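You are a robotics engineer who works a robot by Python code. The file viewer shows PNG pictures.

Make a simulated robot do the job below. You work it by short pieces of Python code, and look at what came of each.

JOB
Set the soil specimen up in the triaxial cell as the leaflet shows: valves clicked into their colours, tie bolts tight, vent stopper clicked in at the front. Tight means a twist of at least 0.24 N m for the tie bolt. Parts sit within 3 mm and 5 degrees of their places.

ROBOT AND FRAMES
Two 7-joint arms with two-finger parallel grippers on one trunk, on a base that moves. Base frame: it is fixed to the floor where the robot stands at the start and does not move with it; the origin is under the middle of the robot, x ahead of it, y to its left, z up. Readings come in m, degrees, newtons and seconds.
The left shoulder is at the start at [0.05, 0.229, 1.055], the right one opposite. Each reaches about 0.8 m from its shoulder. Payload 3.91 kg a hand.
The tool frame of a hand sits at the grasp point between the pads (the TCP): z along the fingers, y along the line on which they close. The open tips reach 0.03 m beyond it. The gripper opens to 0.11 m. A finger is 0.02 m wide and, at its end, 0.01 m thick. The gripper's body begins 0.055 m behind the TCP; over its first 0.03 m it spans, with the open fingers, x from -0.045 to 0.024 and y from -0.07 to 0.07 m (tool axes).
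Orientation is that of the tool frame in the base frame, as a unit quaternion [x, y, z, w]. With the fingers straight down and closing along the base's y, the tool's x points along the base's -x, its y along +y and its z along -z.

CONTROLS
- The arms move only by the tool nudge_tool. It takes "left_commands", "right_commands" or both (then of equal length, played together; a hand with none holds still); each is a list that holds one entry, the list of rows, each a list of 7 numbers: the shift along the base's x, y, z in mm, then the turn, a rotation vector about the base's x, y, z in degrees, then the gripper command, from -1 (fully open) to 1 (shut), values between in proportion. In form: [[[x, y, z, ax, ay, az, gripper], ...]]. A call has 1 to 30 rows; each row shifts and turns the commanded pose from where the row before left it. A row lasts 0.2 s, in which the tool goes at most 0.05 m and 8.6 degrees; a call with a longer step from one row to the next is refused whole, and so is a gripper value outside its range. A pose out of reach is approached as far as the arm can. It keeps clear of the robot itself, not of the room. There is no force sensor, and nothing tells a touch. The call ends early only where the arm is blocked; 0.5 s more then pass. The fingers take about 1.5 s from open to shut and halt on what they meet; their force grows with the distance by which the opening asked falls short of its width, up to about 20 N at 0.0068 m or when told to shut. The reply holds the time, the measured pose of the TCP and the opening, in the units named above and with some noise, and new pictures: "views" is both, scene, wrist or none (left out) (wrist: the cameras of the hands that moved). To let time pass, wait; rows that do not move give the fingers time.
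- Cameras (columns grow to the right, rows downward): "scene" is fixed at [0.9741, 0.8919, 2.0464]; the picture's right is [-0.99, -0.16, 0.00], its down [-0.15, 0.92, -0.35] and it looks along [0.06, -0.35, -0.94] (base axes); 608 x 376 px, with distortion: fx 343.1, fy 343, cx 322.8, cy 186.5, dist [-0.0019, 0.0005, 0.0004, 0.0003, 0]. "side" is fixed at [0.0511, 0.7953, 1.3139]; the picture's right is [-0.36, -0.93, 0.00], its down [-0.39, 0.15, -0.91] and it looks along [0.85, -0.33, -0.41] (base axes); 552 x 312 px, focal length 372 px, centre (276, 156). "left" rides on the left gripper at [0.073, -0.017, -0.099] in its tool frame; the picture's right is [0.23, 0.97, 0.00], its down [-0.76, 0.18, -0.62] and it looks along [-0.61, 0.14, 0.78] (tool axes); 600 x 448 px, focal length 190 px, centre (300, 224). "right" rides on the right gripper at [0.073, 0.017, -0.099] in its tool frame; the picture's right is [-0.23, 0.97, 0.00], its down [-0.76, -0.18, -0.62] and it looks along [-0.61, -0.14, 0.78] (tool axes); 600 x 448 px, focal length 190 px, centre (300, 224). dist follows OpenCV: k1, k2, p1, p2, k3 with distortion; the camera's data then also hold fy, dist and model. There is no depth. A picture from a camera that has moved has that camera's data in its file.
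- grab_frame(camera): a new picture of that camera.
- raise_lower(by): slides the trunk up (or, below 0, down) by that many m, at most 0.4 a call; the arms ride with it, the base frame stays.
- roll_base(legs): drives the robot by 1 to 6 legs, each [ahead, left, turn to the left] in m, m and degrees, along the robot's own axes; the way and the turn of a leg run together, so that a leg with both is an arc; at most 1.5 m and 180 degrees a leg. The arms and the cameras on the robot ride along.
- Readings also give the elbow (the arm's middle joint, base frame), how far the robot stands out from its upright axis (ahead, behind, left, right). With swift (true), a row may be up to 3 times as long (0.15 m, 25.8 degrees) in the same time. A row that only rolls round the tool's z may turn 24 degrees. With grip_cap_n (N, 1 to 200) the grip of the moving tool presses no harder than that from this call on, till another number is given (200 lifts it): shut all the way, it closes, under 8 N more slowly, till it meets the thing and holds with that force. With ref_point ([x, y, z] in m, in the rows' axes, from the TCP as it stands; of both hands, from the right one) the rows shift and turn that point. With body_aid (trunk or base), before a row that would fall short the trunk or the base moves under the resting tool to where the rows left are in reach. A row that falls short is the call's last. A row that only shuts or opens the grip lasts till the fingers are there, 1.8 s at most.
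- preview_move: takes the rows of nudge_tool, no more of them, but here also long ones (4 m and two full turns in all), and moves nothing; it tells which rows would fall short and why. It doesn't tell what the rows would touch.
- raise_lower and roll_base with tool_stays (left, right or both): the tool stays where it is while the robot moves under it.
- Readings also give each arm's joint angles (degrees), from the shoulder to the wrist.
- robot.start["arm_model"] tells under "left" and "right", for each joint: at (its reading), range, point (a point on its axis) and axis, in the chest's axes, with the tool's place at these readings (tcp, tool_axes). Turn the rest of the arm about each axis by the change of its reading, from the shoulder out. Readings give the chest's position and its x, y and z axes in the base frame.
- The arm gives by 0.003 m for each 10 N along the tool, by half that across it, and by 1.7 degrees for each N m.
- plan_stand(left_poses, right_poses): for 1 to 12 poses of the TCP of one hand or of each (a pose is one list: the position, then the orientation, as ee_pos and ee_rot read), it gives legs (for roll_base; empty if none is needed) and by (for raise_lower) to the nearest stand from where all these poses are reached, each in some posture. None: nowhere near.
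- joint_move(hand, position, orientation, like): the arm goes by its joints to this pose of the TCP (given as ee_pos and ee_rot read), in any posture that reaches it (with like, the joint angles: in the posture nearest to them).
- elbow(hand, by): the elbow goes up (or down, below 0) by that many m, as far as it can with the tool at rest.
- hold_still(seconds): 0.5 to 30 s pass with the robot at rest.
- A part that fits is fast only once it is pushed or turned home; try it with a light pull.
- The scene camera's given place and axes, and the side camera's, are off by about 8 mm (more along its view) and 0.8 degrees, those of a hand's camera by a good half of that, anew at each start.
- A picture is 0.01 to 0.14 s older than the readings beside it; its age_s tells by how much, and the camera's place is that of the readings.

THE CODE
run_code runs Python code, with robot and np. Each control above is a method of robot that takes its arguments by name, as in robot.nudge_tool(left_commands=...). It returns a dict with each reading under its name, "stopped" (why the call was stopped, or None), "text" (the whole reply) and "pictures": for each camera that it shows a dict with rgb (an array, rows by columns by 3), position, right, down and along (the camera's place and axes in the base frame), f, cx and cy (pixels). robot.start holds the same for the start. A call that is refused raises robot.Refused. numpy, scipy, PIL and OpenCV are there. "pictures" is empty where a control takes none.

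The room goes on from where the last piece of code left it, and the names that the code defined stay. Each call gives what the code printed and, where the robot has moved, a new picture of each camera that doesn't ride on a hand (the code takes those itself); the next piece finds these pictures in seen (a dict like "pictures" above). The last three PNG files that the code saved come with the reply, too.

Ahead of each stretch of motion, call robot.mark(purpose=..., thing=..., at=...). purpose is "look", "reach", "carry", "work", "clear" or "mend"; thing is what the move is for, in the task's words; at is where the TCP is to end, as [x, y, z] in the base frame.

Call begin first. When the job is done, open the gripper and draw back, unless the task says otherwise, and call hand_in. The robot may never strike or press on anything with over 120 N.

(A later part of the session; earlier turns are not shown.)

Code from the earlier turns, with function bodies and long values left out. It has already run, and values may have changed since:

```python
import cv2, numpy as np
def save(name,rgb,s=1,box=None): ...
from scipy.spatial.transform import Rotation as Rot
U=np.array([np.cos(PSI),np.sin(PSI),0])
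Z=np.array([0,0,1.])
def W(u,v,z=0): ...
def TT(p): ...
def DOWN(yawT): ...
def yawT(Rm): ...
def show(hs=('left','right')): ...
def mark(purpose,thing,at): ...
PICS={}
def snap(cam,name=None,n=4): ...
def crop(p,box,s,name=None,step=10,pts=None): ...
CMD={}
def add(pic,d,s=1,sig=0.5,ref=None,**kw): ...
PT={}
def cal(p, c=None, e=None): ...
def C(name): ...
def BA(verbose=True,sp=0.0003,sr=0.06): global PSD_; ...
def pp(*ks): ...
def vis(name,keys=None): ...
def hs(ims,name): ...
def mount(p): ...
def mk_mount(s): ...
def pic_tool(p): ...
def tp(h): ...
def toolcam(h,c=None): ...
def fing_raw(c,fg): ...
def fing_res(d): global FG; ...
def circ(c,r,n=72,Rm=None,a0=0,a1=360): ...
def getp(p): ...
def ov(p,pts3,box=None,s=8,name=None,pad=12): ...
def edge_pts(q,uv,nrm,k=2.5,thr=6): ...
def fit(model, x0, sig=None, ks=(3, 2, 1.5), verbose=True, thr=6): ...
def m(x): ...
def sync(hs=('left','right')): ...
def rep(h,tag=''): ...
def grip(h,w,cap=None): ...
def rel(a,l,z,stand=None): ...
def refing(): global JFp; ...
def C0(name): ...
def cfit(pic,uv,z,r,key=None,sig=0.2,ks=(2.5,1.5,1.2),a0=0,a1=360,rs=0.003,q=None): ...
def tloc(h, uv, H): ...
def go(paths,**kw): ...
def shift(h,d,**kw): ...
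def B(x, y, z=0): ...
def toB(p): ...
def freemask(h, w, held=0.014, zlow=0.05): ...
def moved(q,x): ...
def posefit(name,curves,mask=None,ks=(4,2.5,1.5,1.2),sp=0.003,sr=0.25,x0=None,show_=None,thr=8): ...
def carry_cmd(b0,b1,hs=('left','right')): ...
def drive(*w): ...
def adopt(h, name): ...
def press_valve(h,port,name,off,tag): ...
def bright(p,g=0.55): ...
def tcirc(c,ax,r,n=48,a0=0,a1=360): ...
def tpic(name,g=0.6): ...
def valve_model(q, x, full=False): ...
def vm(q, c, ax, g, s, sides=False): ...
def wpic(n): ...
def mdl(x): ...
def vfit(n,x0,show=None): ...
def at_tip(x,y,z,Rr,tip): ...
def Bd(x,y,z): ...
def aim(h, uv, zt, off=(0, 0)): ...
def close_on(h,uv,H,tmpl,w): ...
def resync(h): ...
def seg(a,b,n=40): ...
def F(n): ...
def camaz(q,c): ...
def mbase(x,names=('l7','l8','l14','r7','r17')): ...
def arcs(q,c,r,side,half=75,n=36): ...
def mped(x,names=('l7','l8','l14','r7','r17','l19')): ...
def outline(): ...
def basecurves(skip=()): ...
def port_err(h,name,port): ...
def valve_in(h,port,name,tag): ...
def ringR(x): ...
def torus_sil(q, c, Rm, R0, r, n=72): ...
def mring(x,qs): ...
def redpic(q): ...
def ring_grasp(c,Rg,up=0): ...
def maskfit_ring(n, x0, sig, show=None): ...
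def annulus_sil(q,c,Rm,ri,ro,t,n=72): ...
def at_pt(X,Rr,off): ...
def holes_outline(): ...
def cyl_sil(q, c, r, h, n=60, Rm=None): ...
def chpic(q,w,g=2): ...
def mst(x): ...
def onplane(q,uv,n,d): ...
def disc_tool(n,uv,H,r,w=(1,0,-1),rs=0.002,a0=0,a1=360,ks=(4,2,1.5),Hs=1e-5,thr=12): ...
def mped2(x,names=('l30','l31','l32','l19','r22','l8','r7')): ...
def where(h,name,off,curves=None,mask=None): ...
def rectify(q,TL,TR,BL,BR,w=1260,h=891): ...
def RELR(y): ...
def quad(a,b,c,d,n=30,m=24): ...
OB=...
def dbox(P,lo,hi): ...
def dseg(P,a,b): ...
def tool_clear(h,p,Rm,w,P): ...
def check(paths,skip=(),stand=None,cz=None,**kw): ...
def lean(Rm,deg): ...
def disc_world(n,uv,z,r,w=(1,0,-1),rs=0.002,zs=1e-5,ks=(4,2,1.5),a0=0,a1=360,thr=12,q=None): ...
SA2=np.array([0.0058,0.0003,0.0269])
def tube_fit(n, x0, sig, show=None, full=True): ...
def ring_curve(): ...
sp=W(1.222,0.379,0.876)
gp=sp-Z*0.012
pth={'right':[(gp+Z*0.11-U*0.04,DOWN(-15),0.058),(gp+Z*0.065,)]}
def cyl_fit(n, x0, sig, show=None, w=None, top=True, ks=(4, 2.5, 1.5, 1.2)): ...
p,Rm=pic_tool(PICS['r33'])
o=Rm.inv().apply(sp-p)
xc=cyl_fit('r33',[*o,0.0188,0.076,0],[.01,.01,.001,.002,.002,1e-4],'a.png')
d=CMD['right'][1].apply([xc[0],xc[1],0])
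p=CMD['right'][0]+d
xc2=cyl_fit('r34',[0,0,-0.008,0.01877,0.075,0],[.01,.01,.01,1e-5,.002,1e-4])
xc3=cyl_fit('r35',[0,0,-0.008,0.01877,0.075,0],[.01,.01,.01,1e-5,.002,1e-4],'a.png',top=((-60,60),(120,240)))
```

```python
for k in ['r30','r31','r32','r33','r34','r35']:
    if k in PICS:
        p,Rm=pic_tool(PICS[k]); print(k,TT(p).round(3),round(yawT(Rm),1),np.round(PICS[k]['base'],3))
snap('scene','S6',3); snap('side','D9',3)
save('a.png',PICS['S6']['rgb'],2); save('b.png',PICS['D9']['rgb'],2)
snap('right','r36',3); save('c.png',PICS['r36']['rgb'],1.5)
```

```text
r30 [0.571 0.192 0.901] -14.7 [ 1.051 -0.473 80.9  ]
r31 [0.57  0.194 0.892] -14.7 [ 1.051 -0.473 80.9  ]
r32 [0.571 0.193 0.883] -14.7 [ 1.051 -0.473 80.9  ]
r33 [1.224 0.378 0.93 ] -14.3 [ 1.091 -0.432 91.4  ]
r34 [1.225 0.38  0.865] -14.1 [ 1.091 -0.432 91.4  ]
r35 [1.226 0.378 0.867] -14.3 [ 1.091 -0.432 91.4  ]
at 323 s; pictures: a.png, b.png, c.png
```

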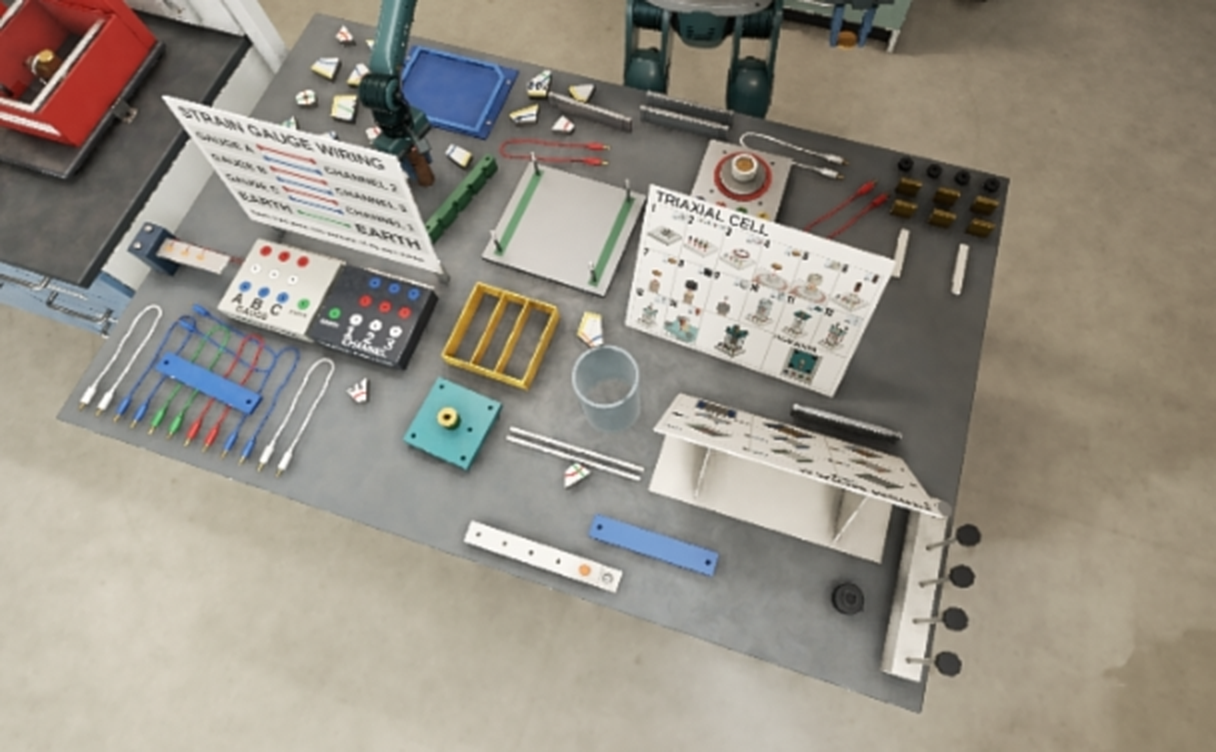

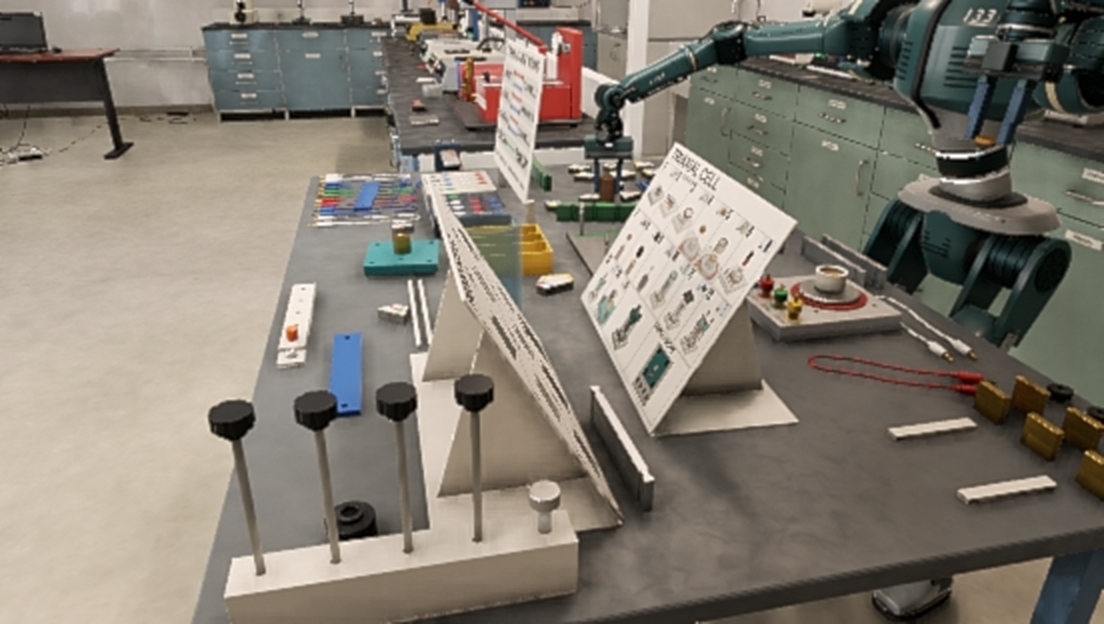

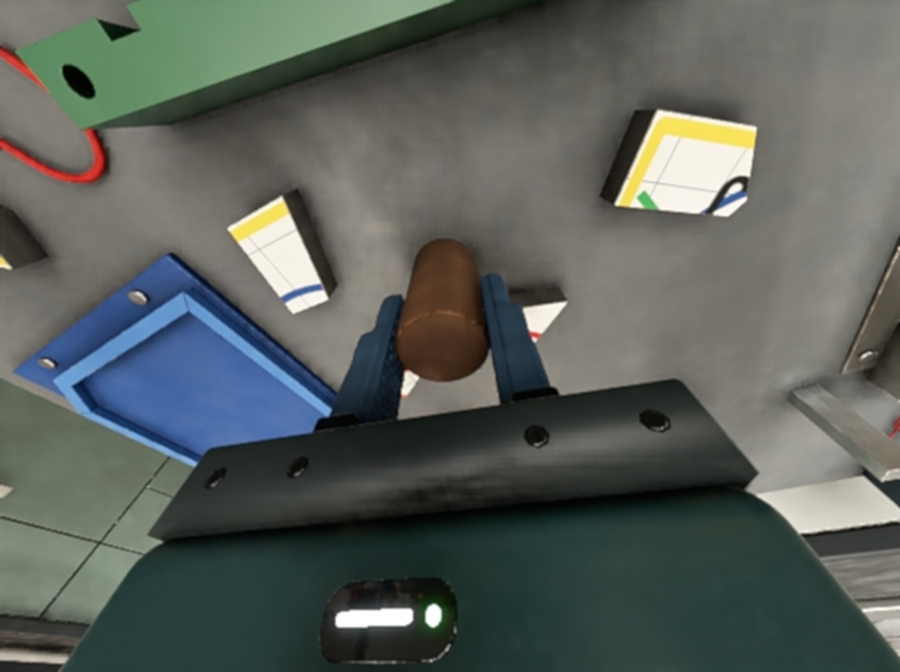

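```python
SP=np.array([0.0003,0,0.0675])
Rr=DOWN(-15); p0=CMD['right'][0]
tgt=at_pt(B(0.4,0.5,45+12),Rr,SP)
path={'right':[(p0+Z*0.125,Rr),(W(0.80,0.235,0.995),Rr),(tgt+Z*0.035,Rr),(tgt,Rr)]}
check(path)
mark('carry','soil specimen',at_pt(B(0.4,0.5,37),Rr,SP))
go(path,v=0.036,settle=0.5,rad=0.04)
m=freemask('right',0.0375,0.021,0.07)
X=where('right','r37',SP,mask=m)
xs=cyl_fit('r37',[0.0003,0,-0.008,0.0188,0.0755,0],[.003,.002,.002,.0003,.0005,.02],show='b.png')
save('a.png',PICS['r37']['rgb'],2)
```

```text
right ik err 0 end q [  89.  -10. -101.   73.  -87.   80.   18.] elbow [0.869 0.183 1.194] []
25 rows right at [0.574  0.1891 0.9518] yaw -14.2 err mm(u,v,z) 1.2 -1.0 0.7 deg [0.08 0.03 0.79] w 0.0375 q [87.1, -8.2, -98.0, 75.2, -90.9, 81.9, 18.0]
r37 TCP in base frame [  2.34  -3.15 124.2 ] tilt(u,v) -0.03 0.03 yaw -14.34 | read [  2.    2.5 119.8] n 173 med px 0.13
  part at [ 2.   -3.04 56.7 ] chest [-0.0001, 0.0001, 1.0]
fit n [60, 34] rms 0.72 sd [0.65 0.18 0.76 0.18 0.47 2.93]
r37 [-0.49 -0.16 -6.77 18.32 75.71] 0.61
at 329 s; pictures: scene, side, b.png, a.png
```

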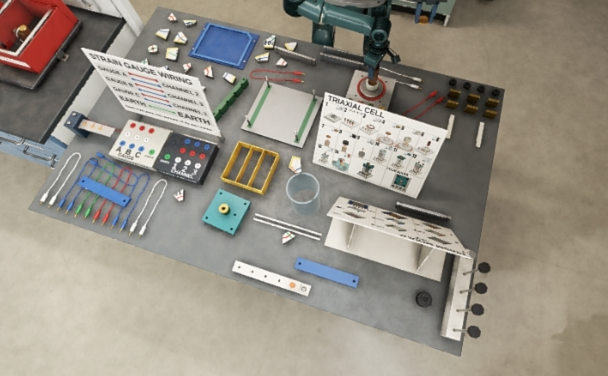

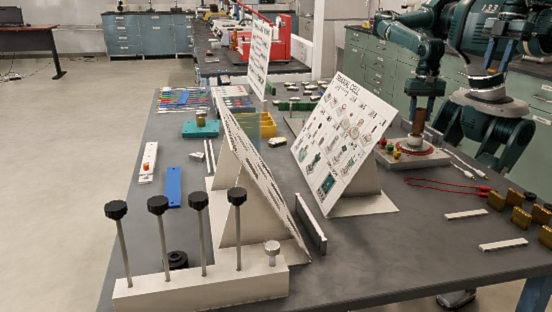

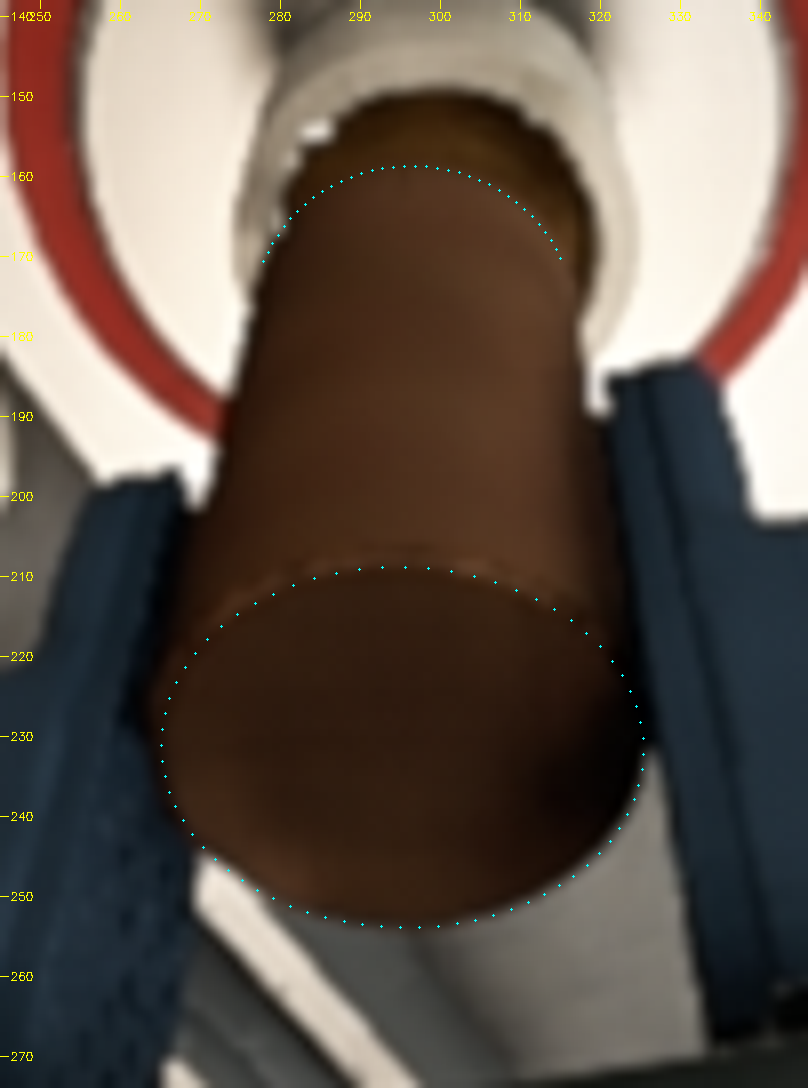

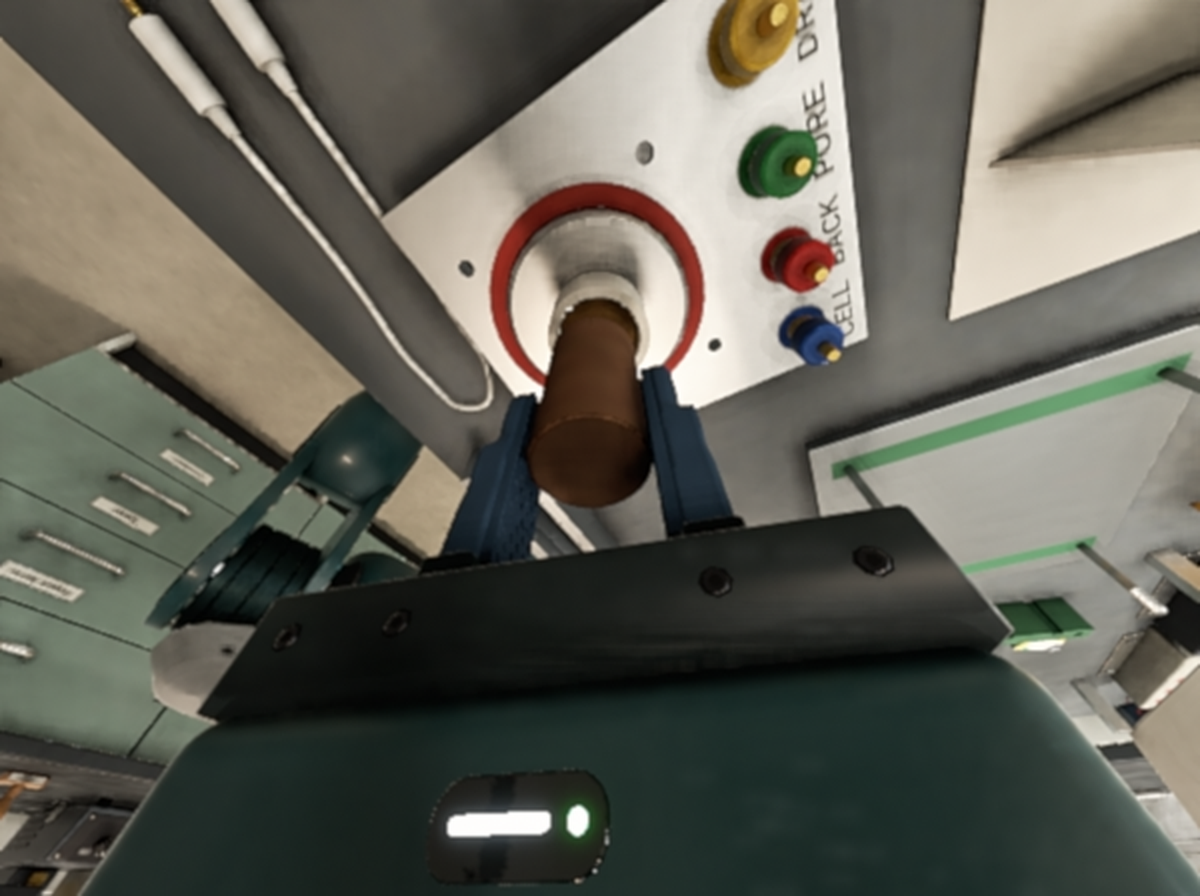

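```python
print('xc3',np.round(np.array(xc3[:5])*1e3,2),np.degrees(xc3[5]))
q=toolcam('right'); ims=[]
for n in ['r35','r37']:
    q['rgb']=PICS[n]['rgb']; x=xc3; c=np.array(x[:3]); ax=Rot.from_rotvec([0,x[5],0]).apply([0,0,1.]); b=c+ax*x[4]
    P=[tcirc(c,ax,x[3],60),tcirc(b,ax,x[3],36,13-80,13+80)]
    if n=='r37':
        pf,Rf=PICS[n]['ftcp']; P+=[Rf.inv().apply(circ(B(0.4,0.5,45),r,60)-pf) for r in (0.020,0.0235)]
    ims.append(ov(bright(q,0.6),P,(255,135,340,262),7))
hs(ims,'a.png')
```

```text
xc3 [ 0.54 -0.03 -7.6  18.77 74.06] -0.00011052094466024326
at 329 s; pictures: a.png
```

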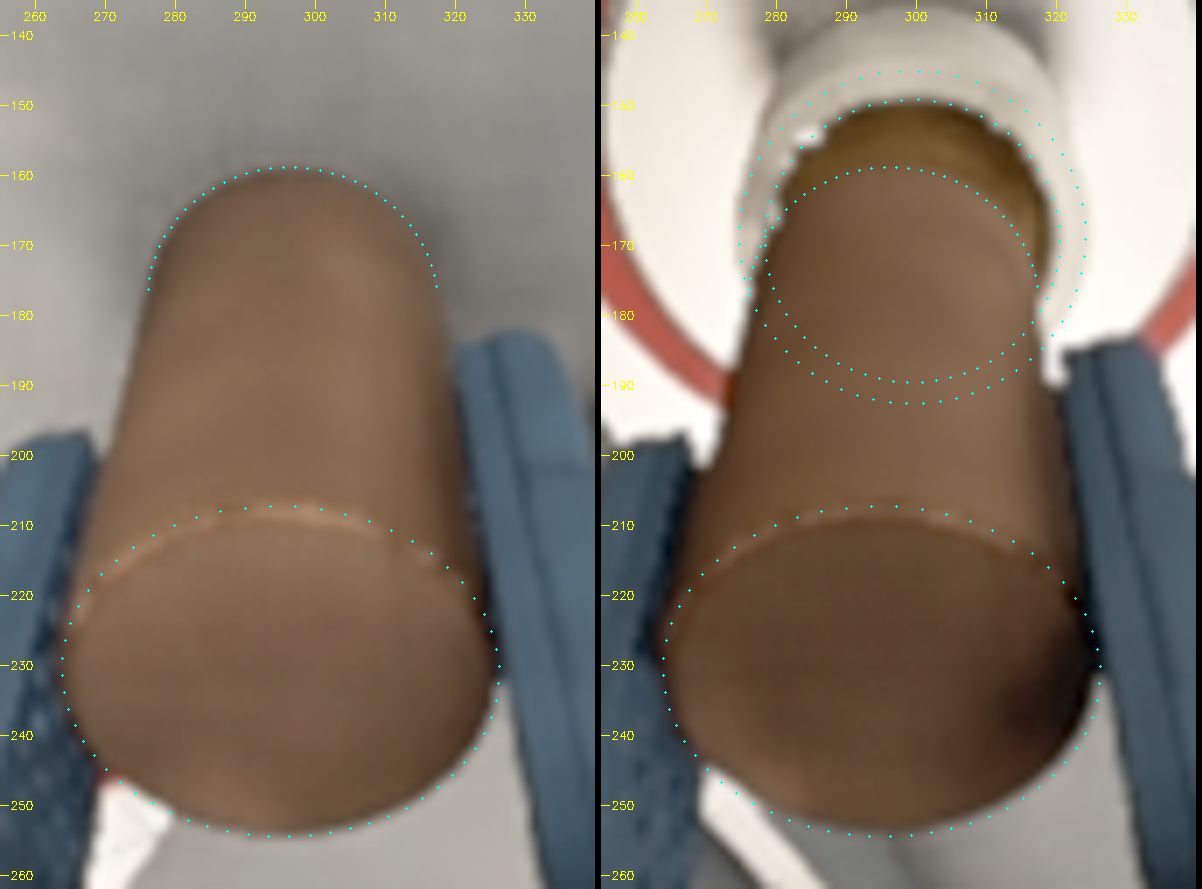

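```python
SP=np.array([0.0004,0,0.0675])
shift('right',Bd(0.4-X[0]+0.1,0.5-X[1],47-X[2]),v=0.008)
X=where('right','r38',SP,mask=m)
def showspec(n,fn='a.png'):
    q=toolcam('right'); q['rgb']=PICS[n]['rgb']; x=xc3; c=np.array(x[:3]); ax=np.array([0,0,1.]); b=c+ax*x[4]
    pf,Rf=PICS[n]['ftcp']; P=[tcirc(b,ax,x[3],24,13-80,13+80)]+[Rf.inv().apply(circ(B(0.4,0.5,45),r,40)-pf) for r in (0.020,)]
    hs([crop(bright(q,0.6),(255,135,340,215),7),ov(bright(q,0.6),P,(255,135,340,215),7)],fn)
showspec('r38')
```

```text
3 rows right at [0.5734 0.1934 0.94  ] yaw -14.3 err mm(u,v,z) 2.1 -0.3 -1.4 deg [0.1  0.18 0.68] w 0.0375 q [86.0, -8.6, -98.7, 73.4, -91.6, 81.0, 16.8]
r38 TCP in base frame [  1.38   1.69 113.86] tilt(u,v) -0.14 0.02 yaw -14.34 | read [  1.3   6.9 108. ] n 172 med px 0.13
  part at [ 0.82  1.82 46.36] chest [0.0, 0.0001, 1.0]
at 330 s; pictures: scene, side, a.png
```

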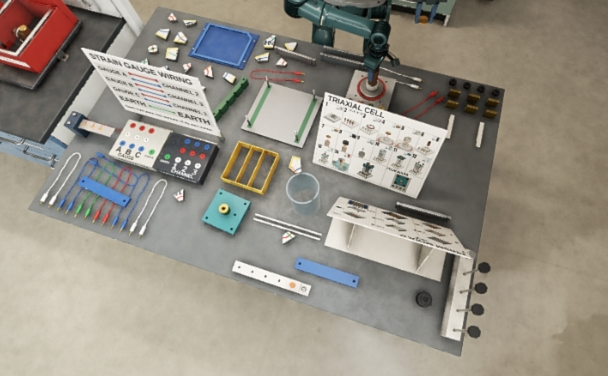

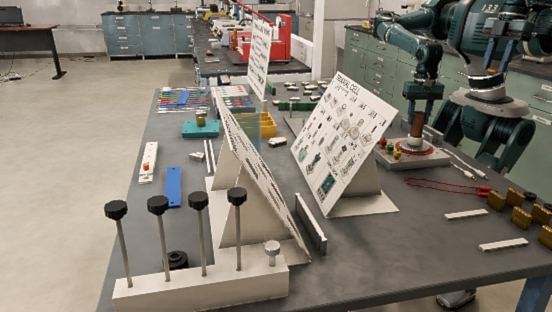

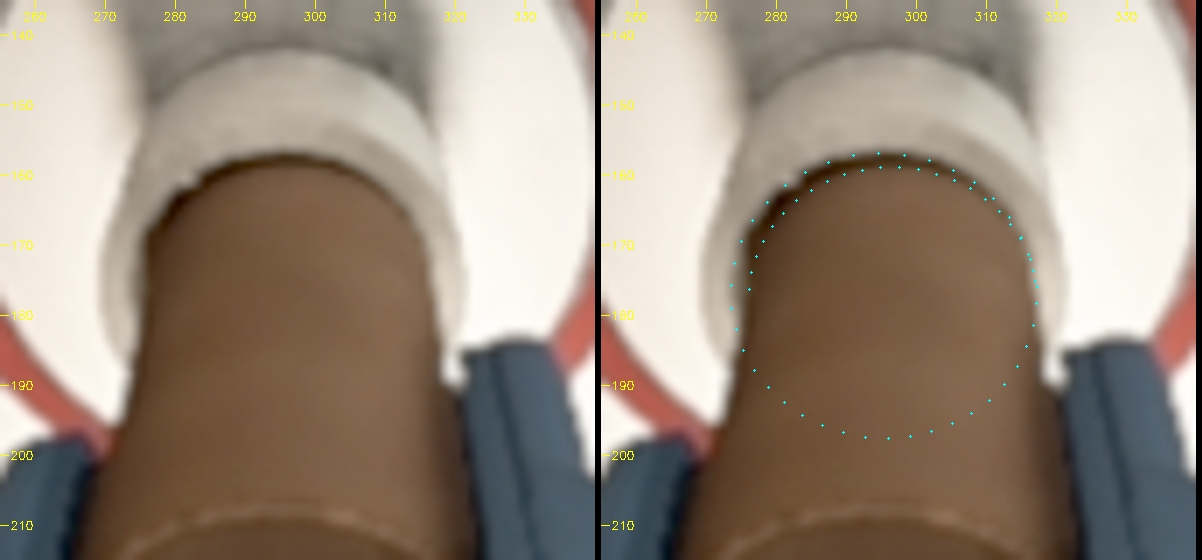

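```python
p=CMD['right'][0]
go({'right':[(p+Bd(-0.3,-1.1,0),),(p+Bd(-0.3,-1.1,-5),)]},v=0.003,rad=0.0005)
X=where('right','r39',SP,mask=m); showspec('r39')
```

```text
4 rows right at [0.5723 0.1918 0.9355] yaw -14.3 err mm(u,v,z) 1.4 -0.8 -0.9 deg [0.11 0.14 0.66] w 0.0375 q [85.6, -8.7, -99.1, 73.6, -91.9, 80.6, 17.1]
r39 TCP in base frame [  1.54   0.24 108.77] tilt(u,v) -0.13 0.05 yaw -14.34 | read [  0.3   5.3 103.5] n 168 med px 0.11
  part at [ 1.    0.4  41.27] chest [0.0, 0.0002, 1.0]
at 331 s; pictures: scene, side, a.png
```

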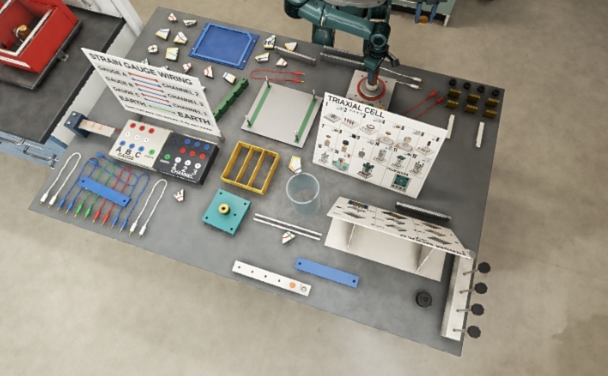

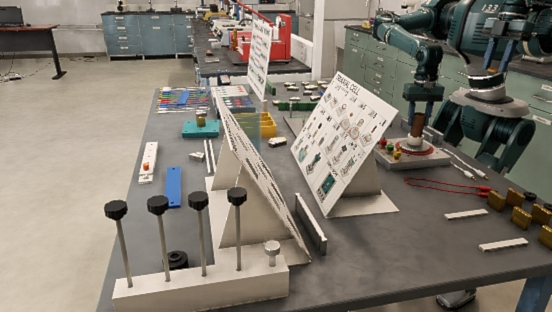

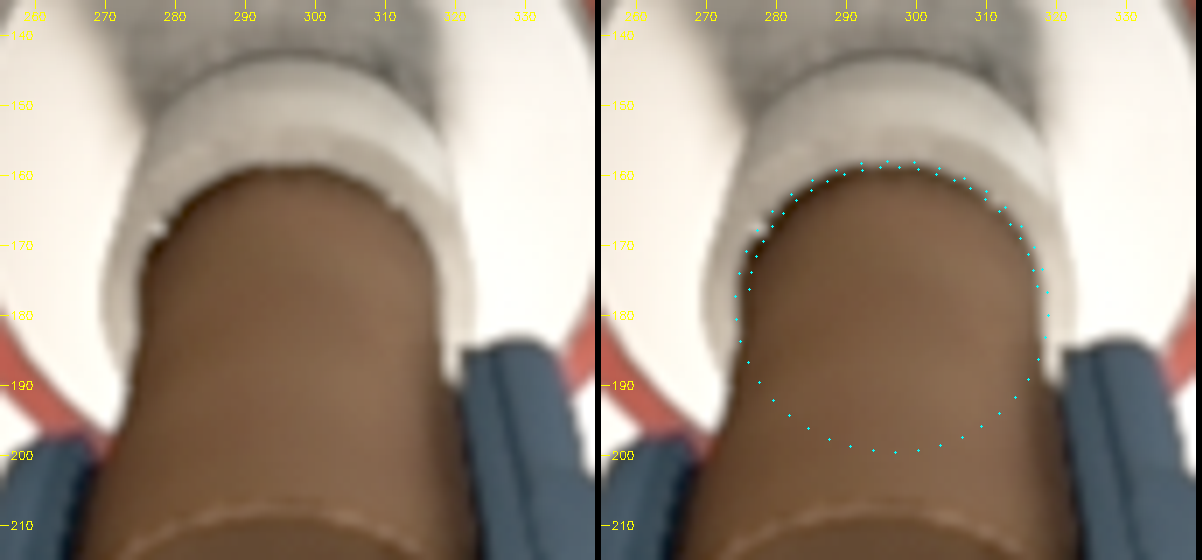

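```python
shift('right',Bd(-0.4,0,-5.5),v=0.003)
X=where('right','r40',SP,mask=m); showspec('r40')
xs=cyl_fit('r40',[0.0005,0,-0.0076,0.01877,0.07406,0],[.003,.002,.002,.00005,.0005,.0001],show='b.png')
xs=cyl_fit('r39',[0.0005,0,-0.0076,0.01877,0.07406,0],[.003,.002,.002,.00005,.0005,.0001])
```

```text
4 rows right at [0.5736 0.1923 0.9319] yaw -14.3 err mm(u,v,z) 3.0 -0.2 1.0 deg [0.12 0.06 0.7 ] w 0.0375 q [85.2, -8.9, -99.4, 73.1, -92.2, 80.2, 16.9]
r40 TCP in base frame [  0.79   0.31 105.34] tilt(u,v) -0.10 0.08 yaw -14.36 | read [ 1.5  5.8 99.9] n 169 med px 0.11
  part at [ 0.28  0.5  37.84] chest [0.0001, -0.0002, 1.0]
fit n [62, 32] rms 0.94 sd [0.23 0.09 0.27 0.05 0.36 0.1 ]
r40 [-1.04 -1.05 -5.57 18.75 74.37] 0.0
fit n [54, 36] rms 0.77 sd [0.21 0.08 0.26 0.05 0.35 0.1 ]
r39 [ 0.97 -0.2  -7.36 18.74 74.86] 0.0
at 332 s; pictures: scene, side, a.png, b.png
```

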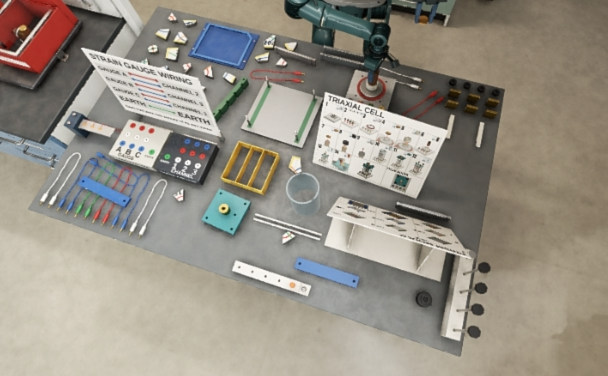

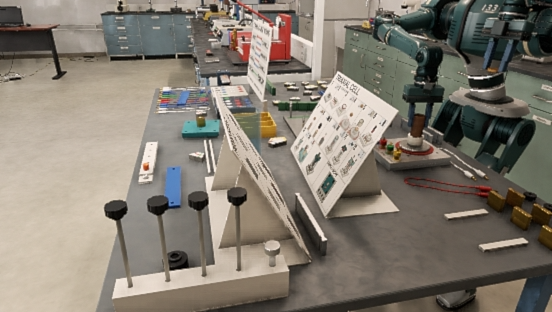

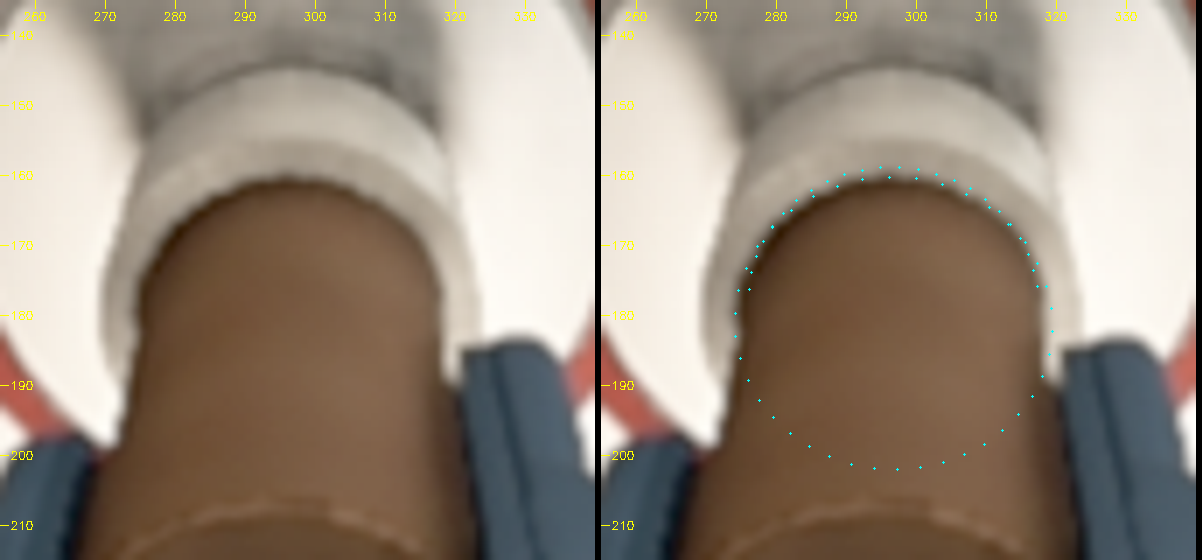

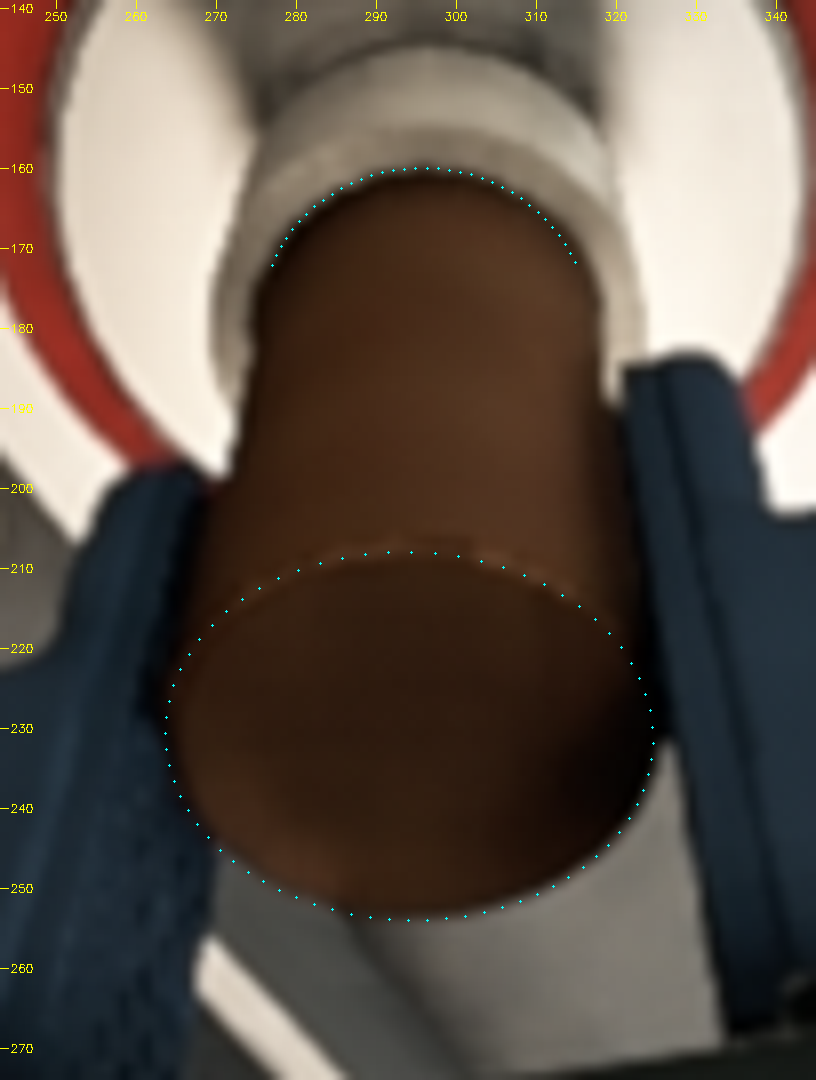

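```python
print('SA2',SA2, 'CMD left yaw',yawT(CMD['left'][1]), CMD['left'][1].as_matrix()[:,2])
Rl=CMD['left'][1]
tl=at_pt(B(0.3,0.5,113.4+4.7+12),Rl,SA2)
park=rel(0.33,-0.24,1.13)
p=CMD['right'][0]
pathR={'right':[(p+Z*0.065,None,0.065),(W(0.70,0.19,1.08),None,0.065),(park,RELR(-90),0.065)]}
pathL={'left':[(tl+Z*0.04,Rl),(tl,Rl)]}
check(pathR);check(pathL); print(TT(park),TT(tl))
```

```text
SA2 [0.0058 0.0003 0.0269] CMD left yaw 104.30000000000001 [-0.0182  0.1727 -0.9848]
right ik err 0 end q [101.  64. -76. 128. -71. 105. -23.] elbow [1.231 0.092 1.235] []
left ik err 0 end q [  93.   41.  -99.  119. -102.   81.  -96.] elbow [0.312 0.031 1.212] []
[0.9549 0.1758 1.13  ] [0.5724 0.1913 0.9842]
at 332 s; pictures: none, as the robot has not moved
```

```python
mark('clear','soil specimen',park)
grip('right',0.062)
p=CMD['right'][0]
go({'right':[(p+Z*0.075,None,0.062),(W(0.70,0.19,1.07),None,0.062)]},v=0.035,settle=0,rad=0.025,quiet=True)
mark('carry','upper porous stone',at_pt(B(0.3,0.5,118.1),Rl,SA2))
go({'right':[(park,RELR(-90),0.062)],'left':[(tl+Z*0.04,Rl),(tl,Rl)]},v=0.035,delay={'left':2},rad=0.03)
mL=freemask('left',0.0367,0.026,0.12)
X=where('left','l48',SA2,mask=mL)
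save('a.png',PICS['l48']['rgb'],2)
```

```text
grip right at [0.5711 0.1922 0.9317] yaw -14.3 err mm(u,v,z) 0.6 -0.3 0.8 deg [0.18 0.1  0.66] w 0.0619 q [85.0, -8.9, -99.6, 73.1, -92.3, 80.0, 16.9]
11 rows right at [0.958  0.1757 1.1293] yaw 10.4 err mm(u,v,z) 3.1 -0.1 -0.7 deg [ 0.06 -0.08  0.71] w 0.0619 q [103.1, 65.6, -79.3, 128.5, -71.4, 104.0, -24.6]
11 rows left at [0.5713 0.1924 0.9833] yaw 104.6 err mm(u,v,z) -1.2 1.2 -0.9 deg [-0.12  0.59  0.38] w 0.0367 q [92.9, 39.9, -99.3, 118.5, -101.8, 81.9, -95.5]
l48 TCP in base frame [ -0.57   1.12 157.84] tilt(u,v) -2.94 9.48 yaw 104.45 | read [  1.1   1.8 159.7] n 180 med px 0.10
  part at [ -0.82  -0.04 130.35] chest [0.0001, 0.0, 1.0]
at 338 s; pictures: scene, side, a.png
```

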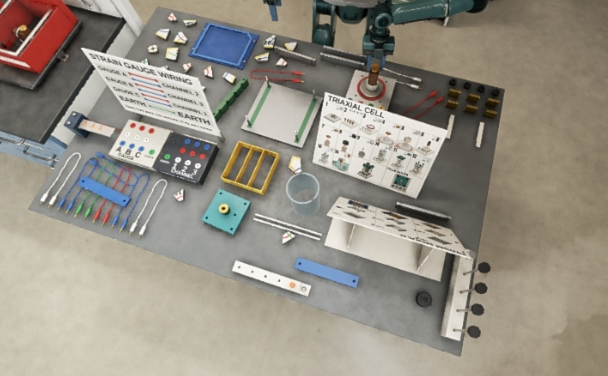

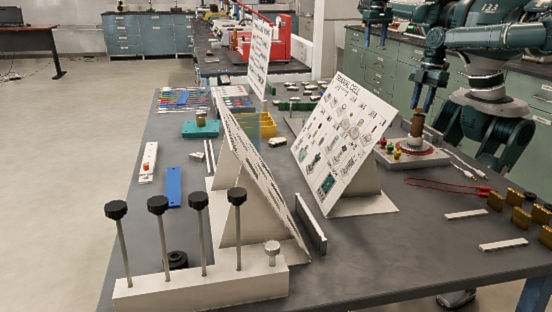

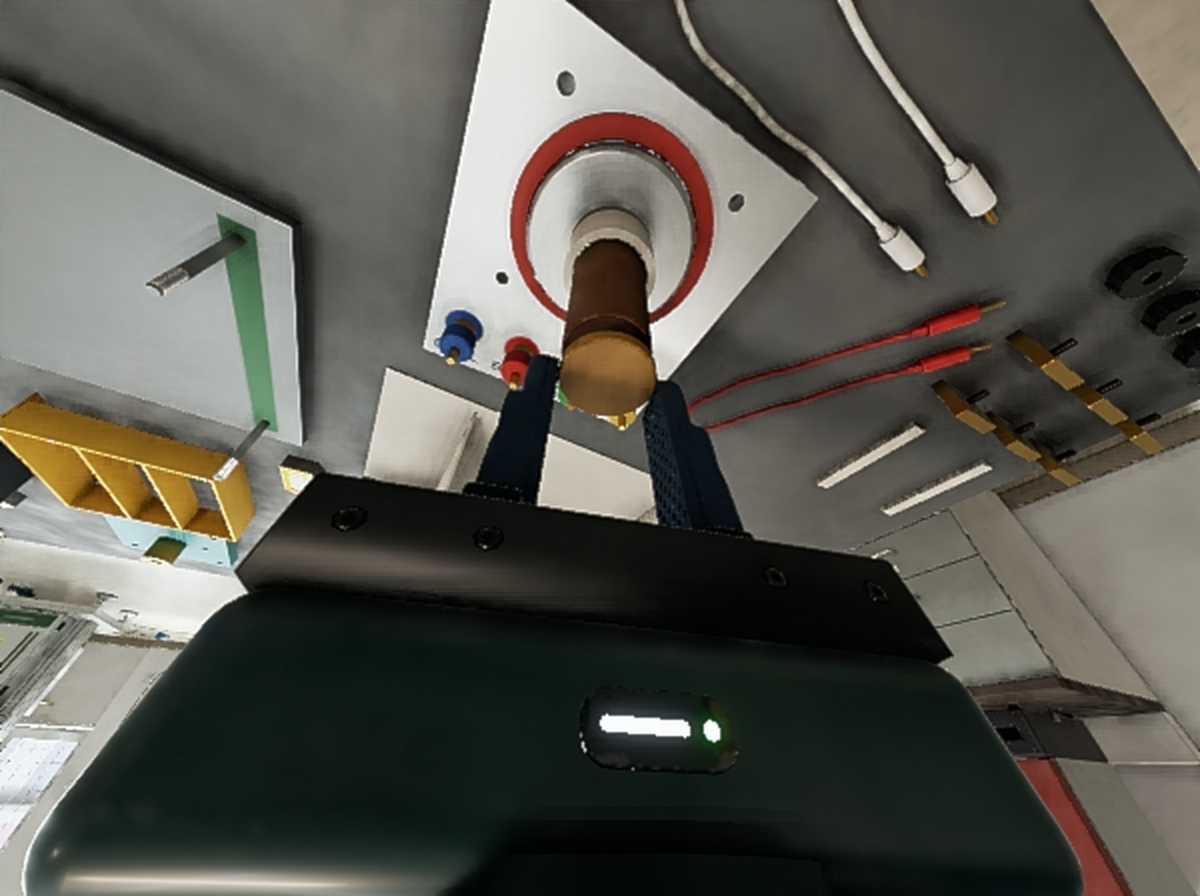

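```python
q=F('l48'); pf,Rf=PICS['l48']['ftcp']
az=camaz(q,B(0,0,100))
def sil(q,c0,c1,r,n=30):
    # the two silhouette lines of an upright cylinder
    out=[]
    d=(q['position']-c0); d[2]=0; L=np.linalg.norm(d); d/=L; e=np.cross(Z,d); ca=r/L; sa=np.sqrt(1-ca*ca)
    for s in(-1,1):
        o=r*(ca*d+s*sa*e); out.append(seg(c0+o,c1+o,n))
    return out
mm=lambda x:[(q,P) for P in sil(q,B(x[0]*1e3,x[1]*1e3,58),B(x[0]*1e3,x[1]*1e3,105),x[3])+[circ(B(*(x[:3]*1e3)),x[3],30,a0=az-60,a1=az+60),circ(B(x[0]*1e3,x[1]*1e3,45),x[3]+0.0005,30,a0=az-60,a1=az+60)]]
x=fit(mm,[0.0003,0.0005,0.1125,0.0188],[.002,.002,.003,.0003],ks=(2,1.5,1.2),thr=4); print(x*1e3)
ax=Rf.inv().apply(-Z)
P=[P for _,P in mm(x)]+[pf+Rf.apply(tcirc(SA2,ax,0.0188,48))]
hs([crop(bright(q,0.6),(268,100,345,215),8),ov(bright(q,0.6),P,(268,100,345,215),8)],'a.png')
```

```text
fit n [30, 30, 25, 30] rms 0.55 sd [0.07 0.11 0.2  0.06]
[  0.1926  -0.4216 117.455   18.5345]
at 338 s; pictures: a.png
```

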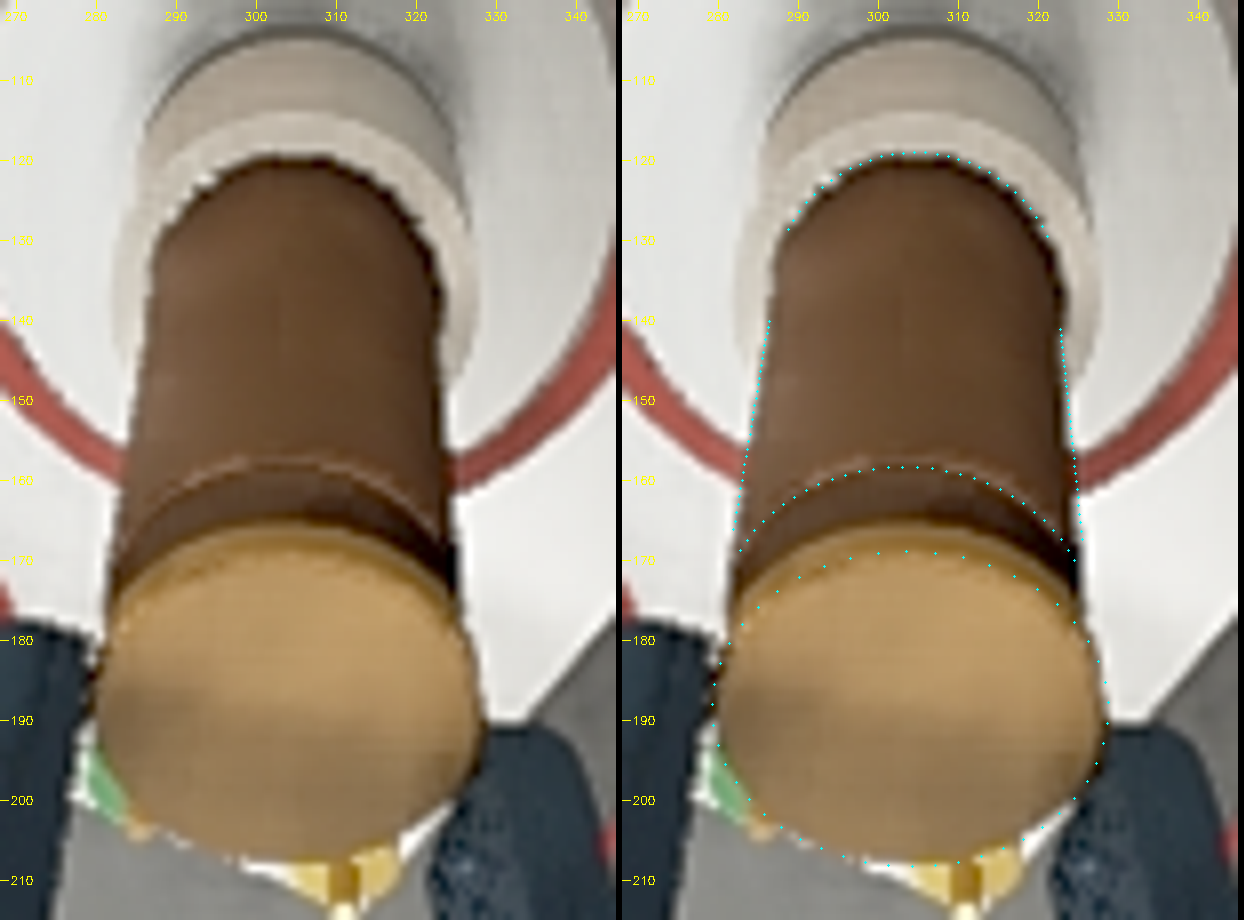

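```python
shift('left',Bd(0.2-X[0],0.5-X[1],120.3-X[2]),v=0.006)
X=where('left','l49',SA2,mask=mL)
def showst(n):
    q=F(n); pf,Rf=PICS[n]['ftcp']; az=camaz(q,B(0,0,100))
    P=[circ(B(0.2,0.5,113),0.0184,24,a0=az-80,a1=az+80),pf+Rf.apply(tcirc(SA2,ax,0.0188,36))]
    hs([crop(bright(q,0.6),(268,110,345,215),8),ov(bright(q,0.6),P,(268,110,345,215),8)],'a.png')
showst('l49')
```

```text
4 rows left at [0.5731 0.1924 0.9737] yaw 104.5 err mm(u,v,z) -0.3 0.6 -0.5 deg [-0.13  0.54  0.33] w 0.0367 q [91.6, 39.6, -100.1, 118.3, -103.3, 81.0, -95.1]
l49 TCP in base frame [  0.87   0.86 146.57] tilt(u,v) -2.95 9.39 yaw 104.40 | read [  3.    1.8 150.1] n 178 med px 0.10
  part at [  0.61  -0.34 119.08] chest [0.0, 0.0, 1.0]
at 339 s; pictures: scene, side, a.png
```

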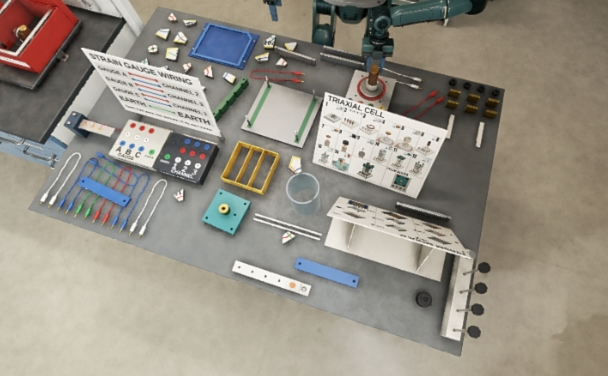

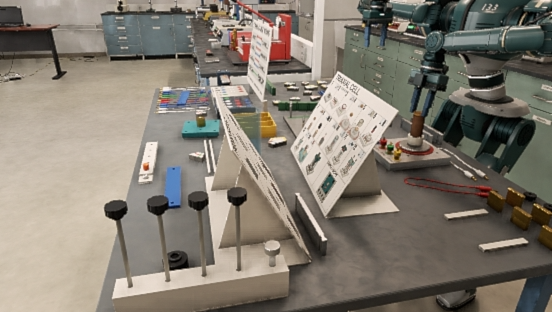

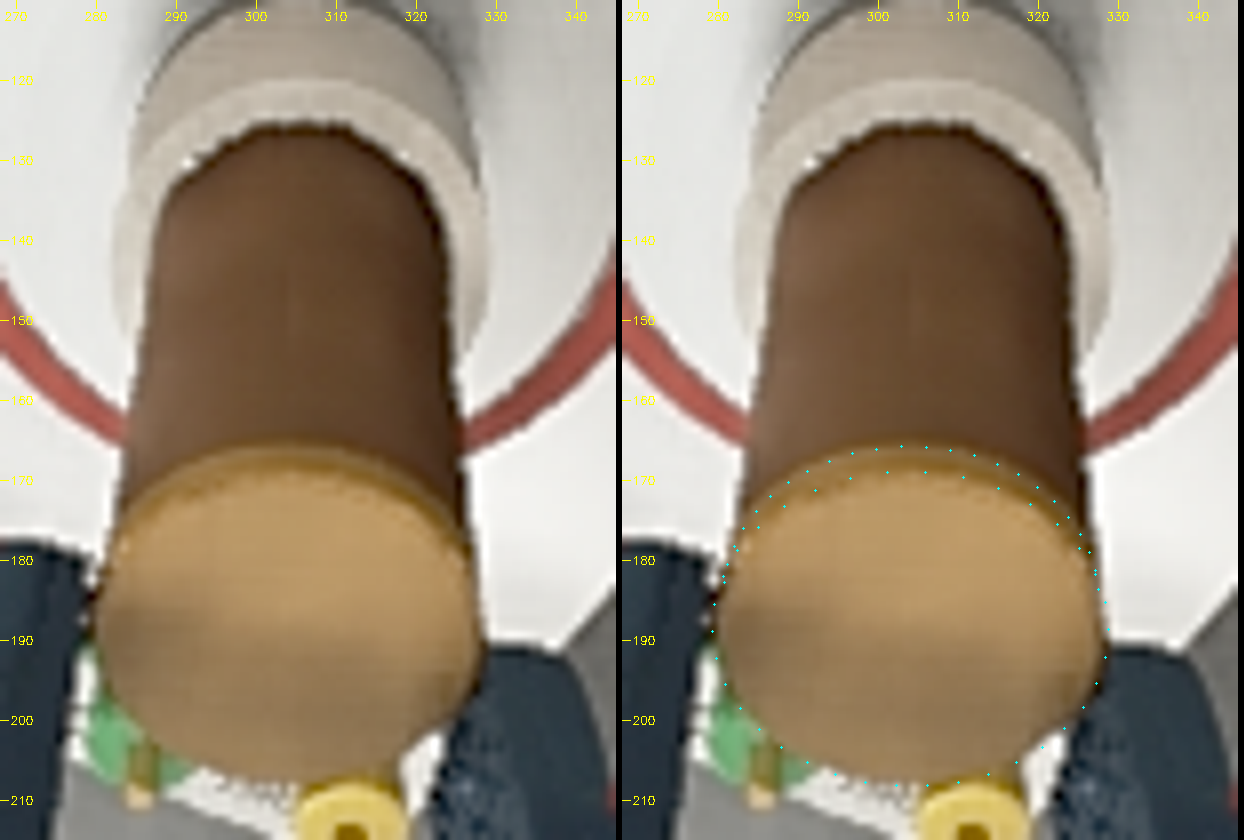

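```python
p=CMD['left'][0]
go({'left':[(p+Bd(-0.4,0.8,0),),(p+Bd(-0.4,0.8,-1.5),)]},v=0.002,rad=0.0003)
X=where('left','l50',SA2,mask=mL); showst('l50')
```

```text
3 rows left at [0.5723 0.193  0.9731] yaw 104.6 err mm(u,v,z) -0.7 0.4 0.4 deg [-0.08  0.6   0.36] w 0.0367 q [91.5, 39.6, -100.1, 118.1, -103.5, 80.8, -95.3]
l50 TCP in base frame [  0.54   1.91 146.01] tilt(u,v) -2.97 9.47 yaw 104.41 | read [  2.2   2.3 149.5] n 178 med px 0.09
  part at [  0.28   0.75 118.52] chest [0.0001, -0.0001, 1.0]
at 340 s; pictures: scene, side, a.png
```

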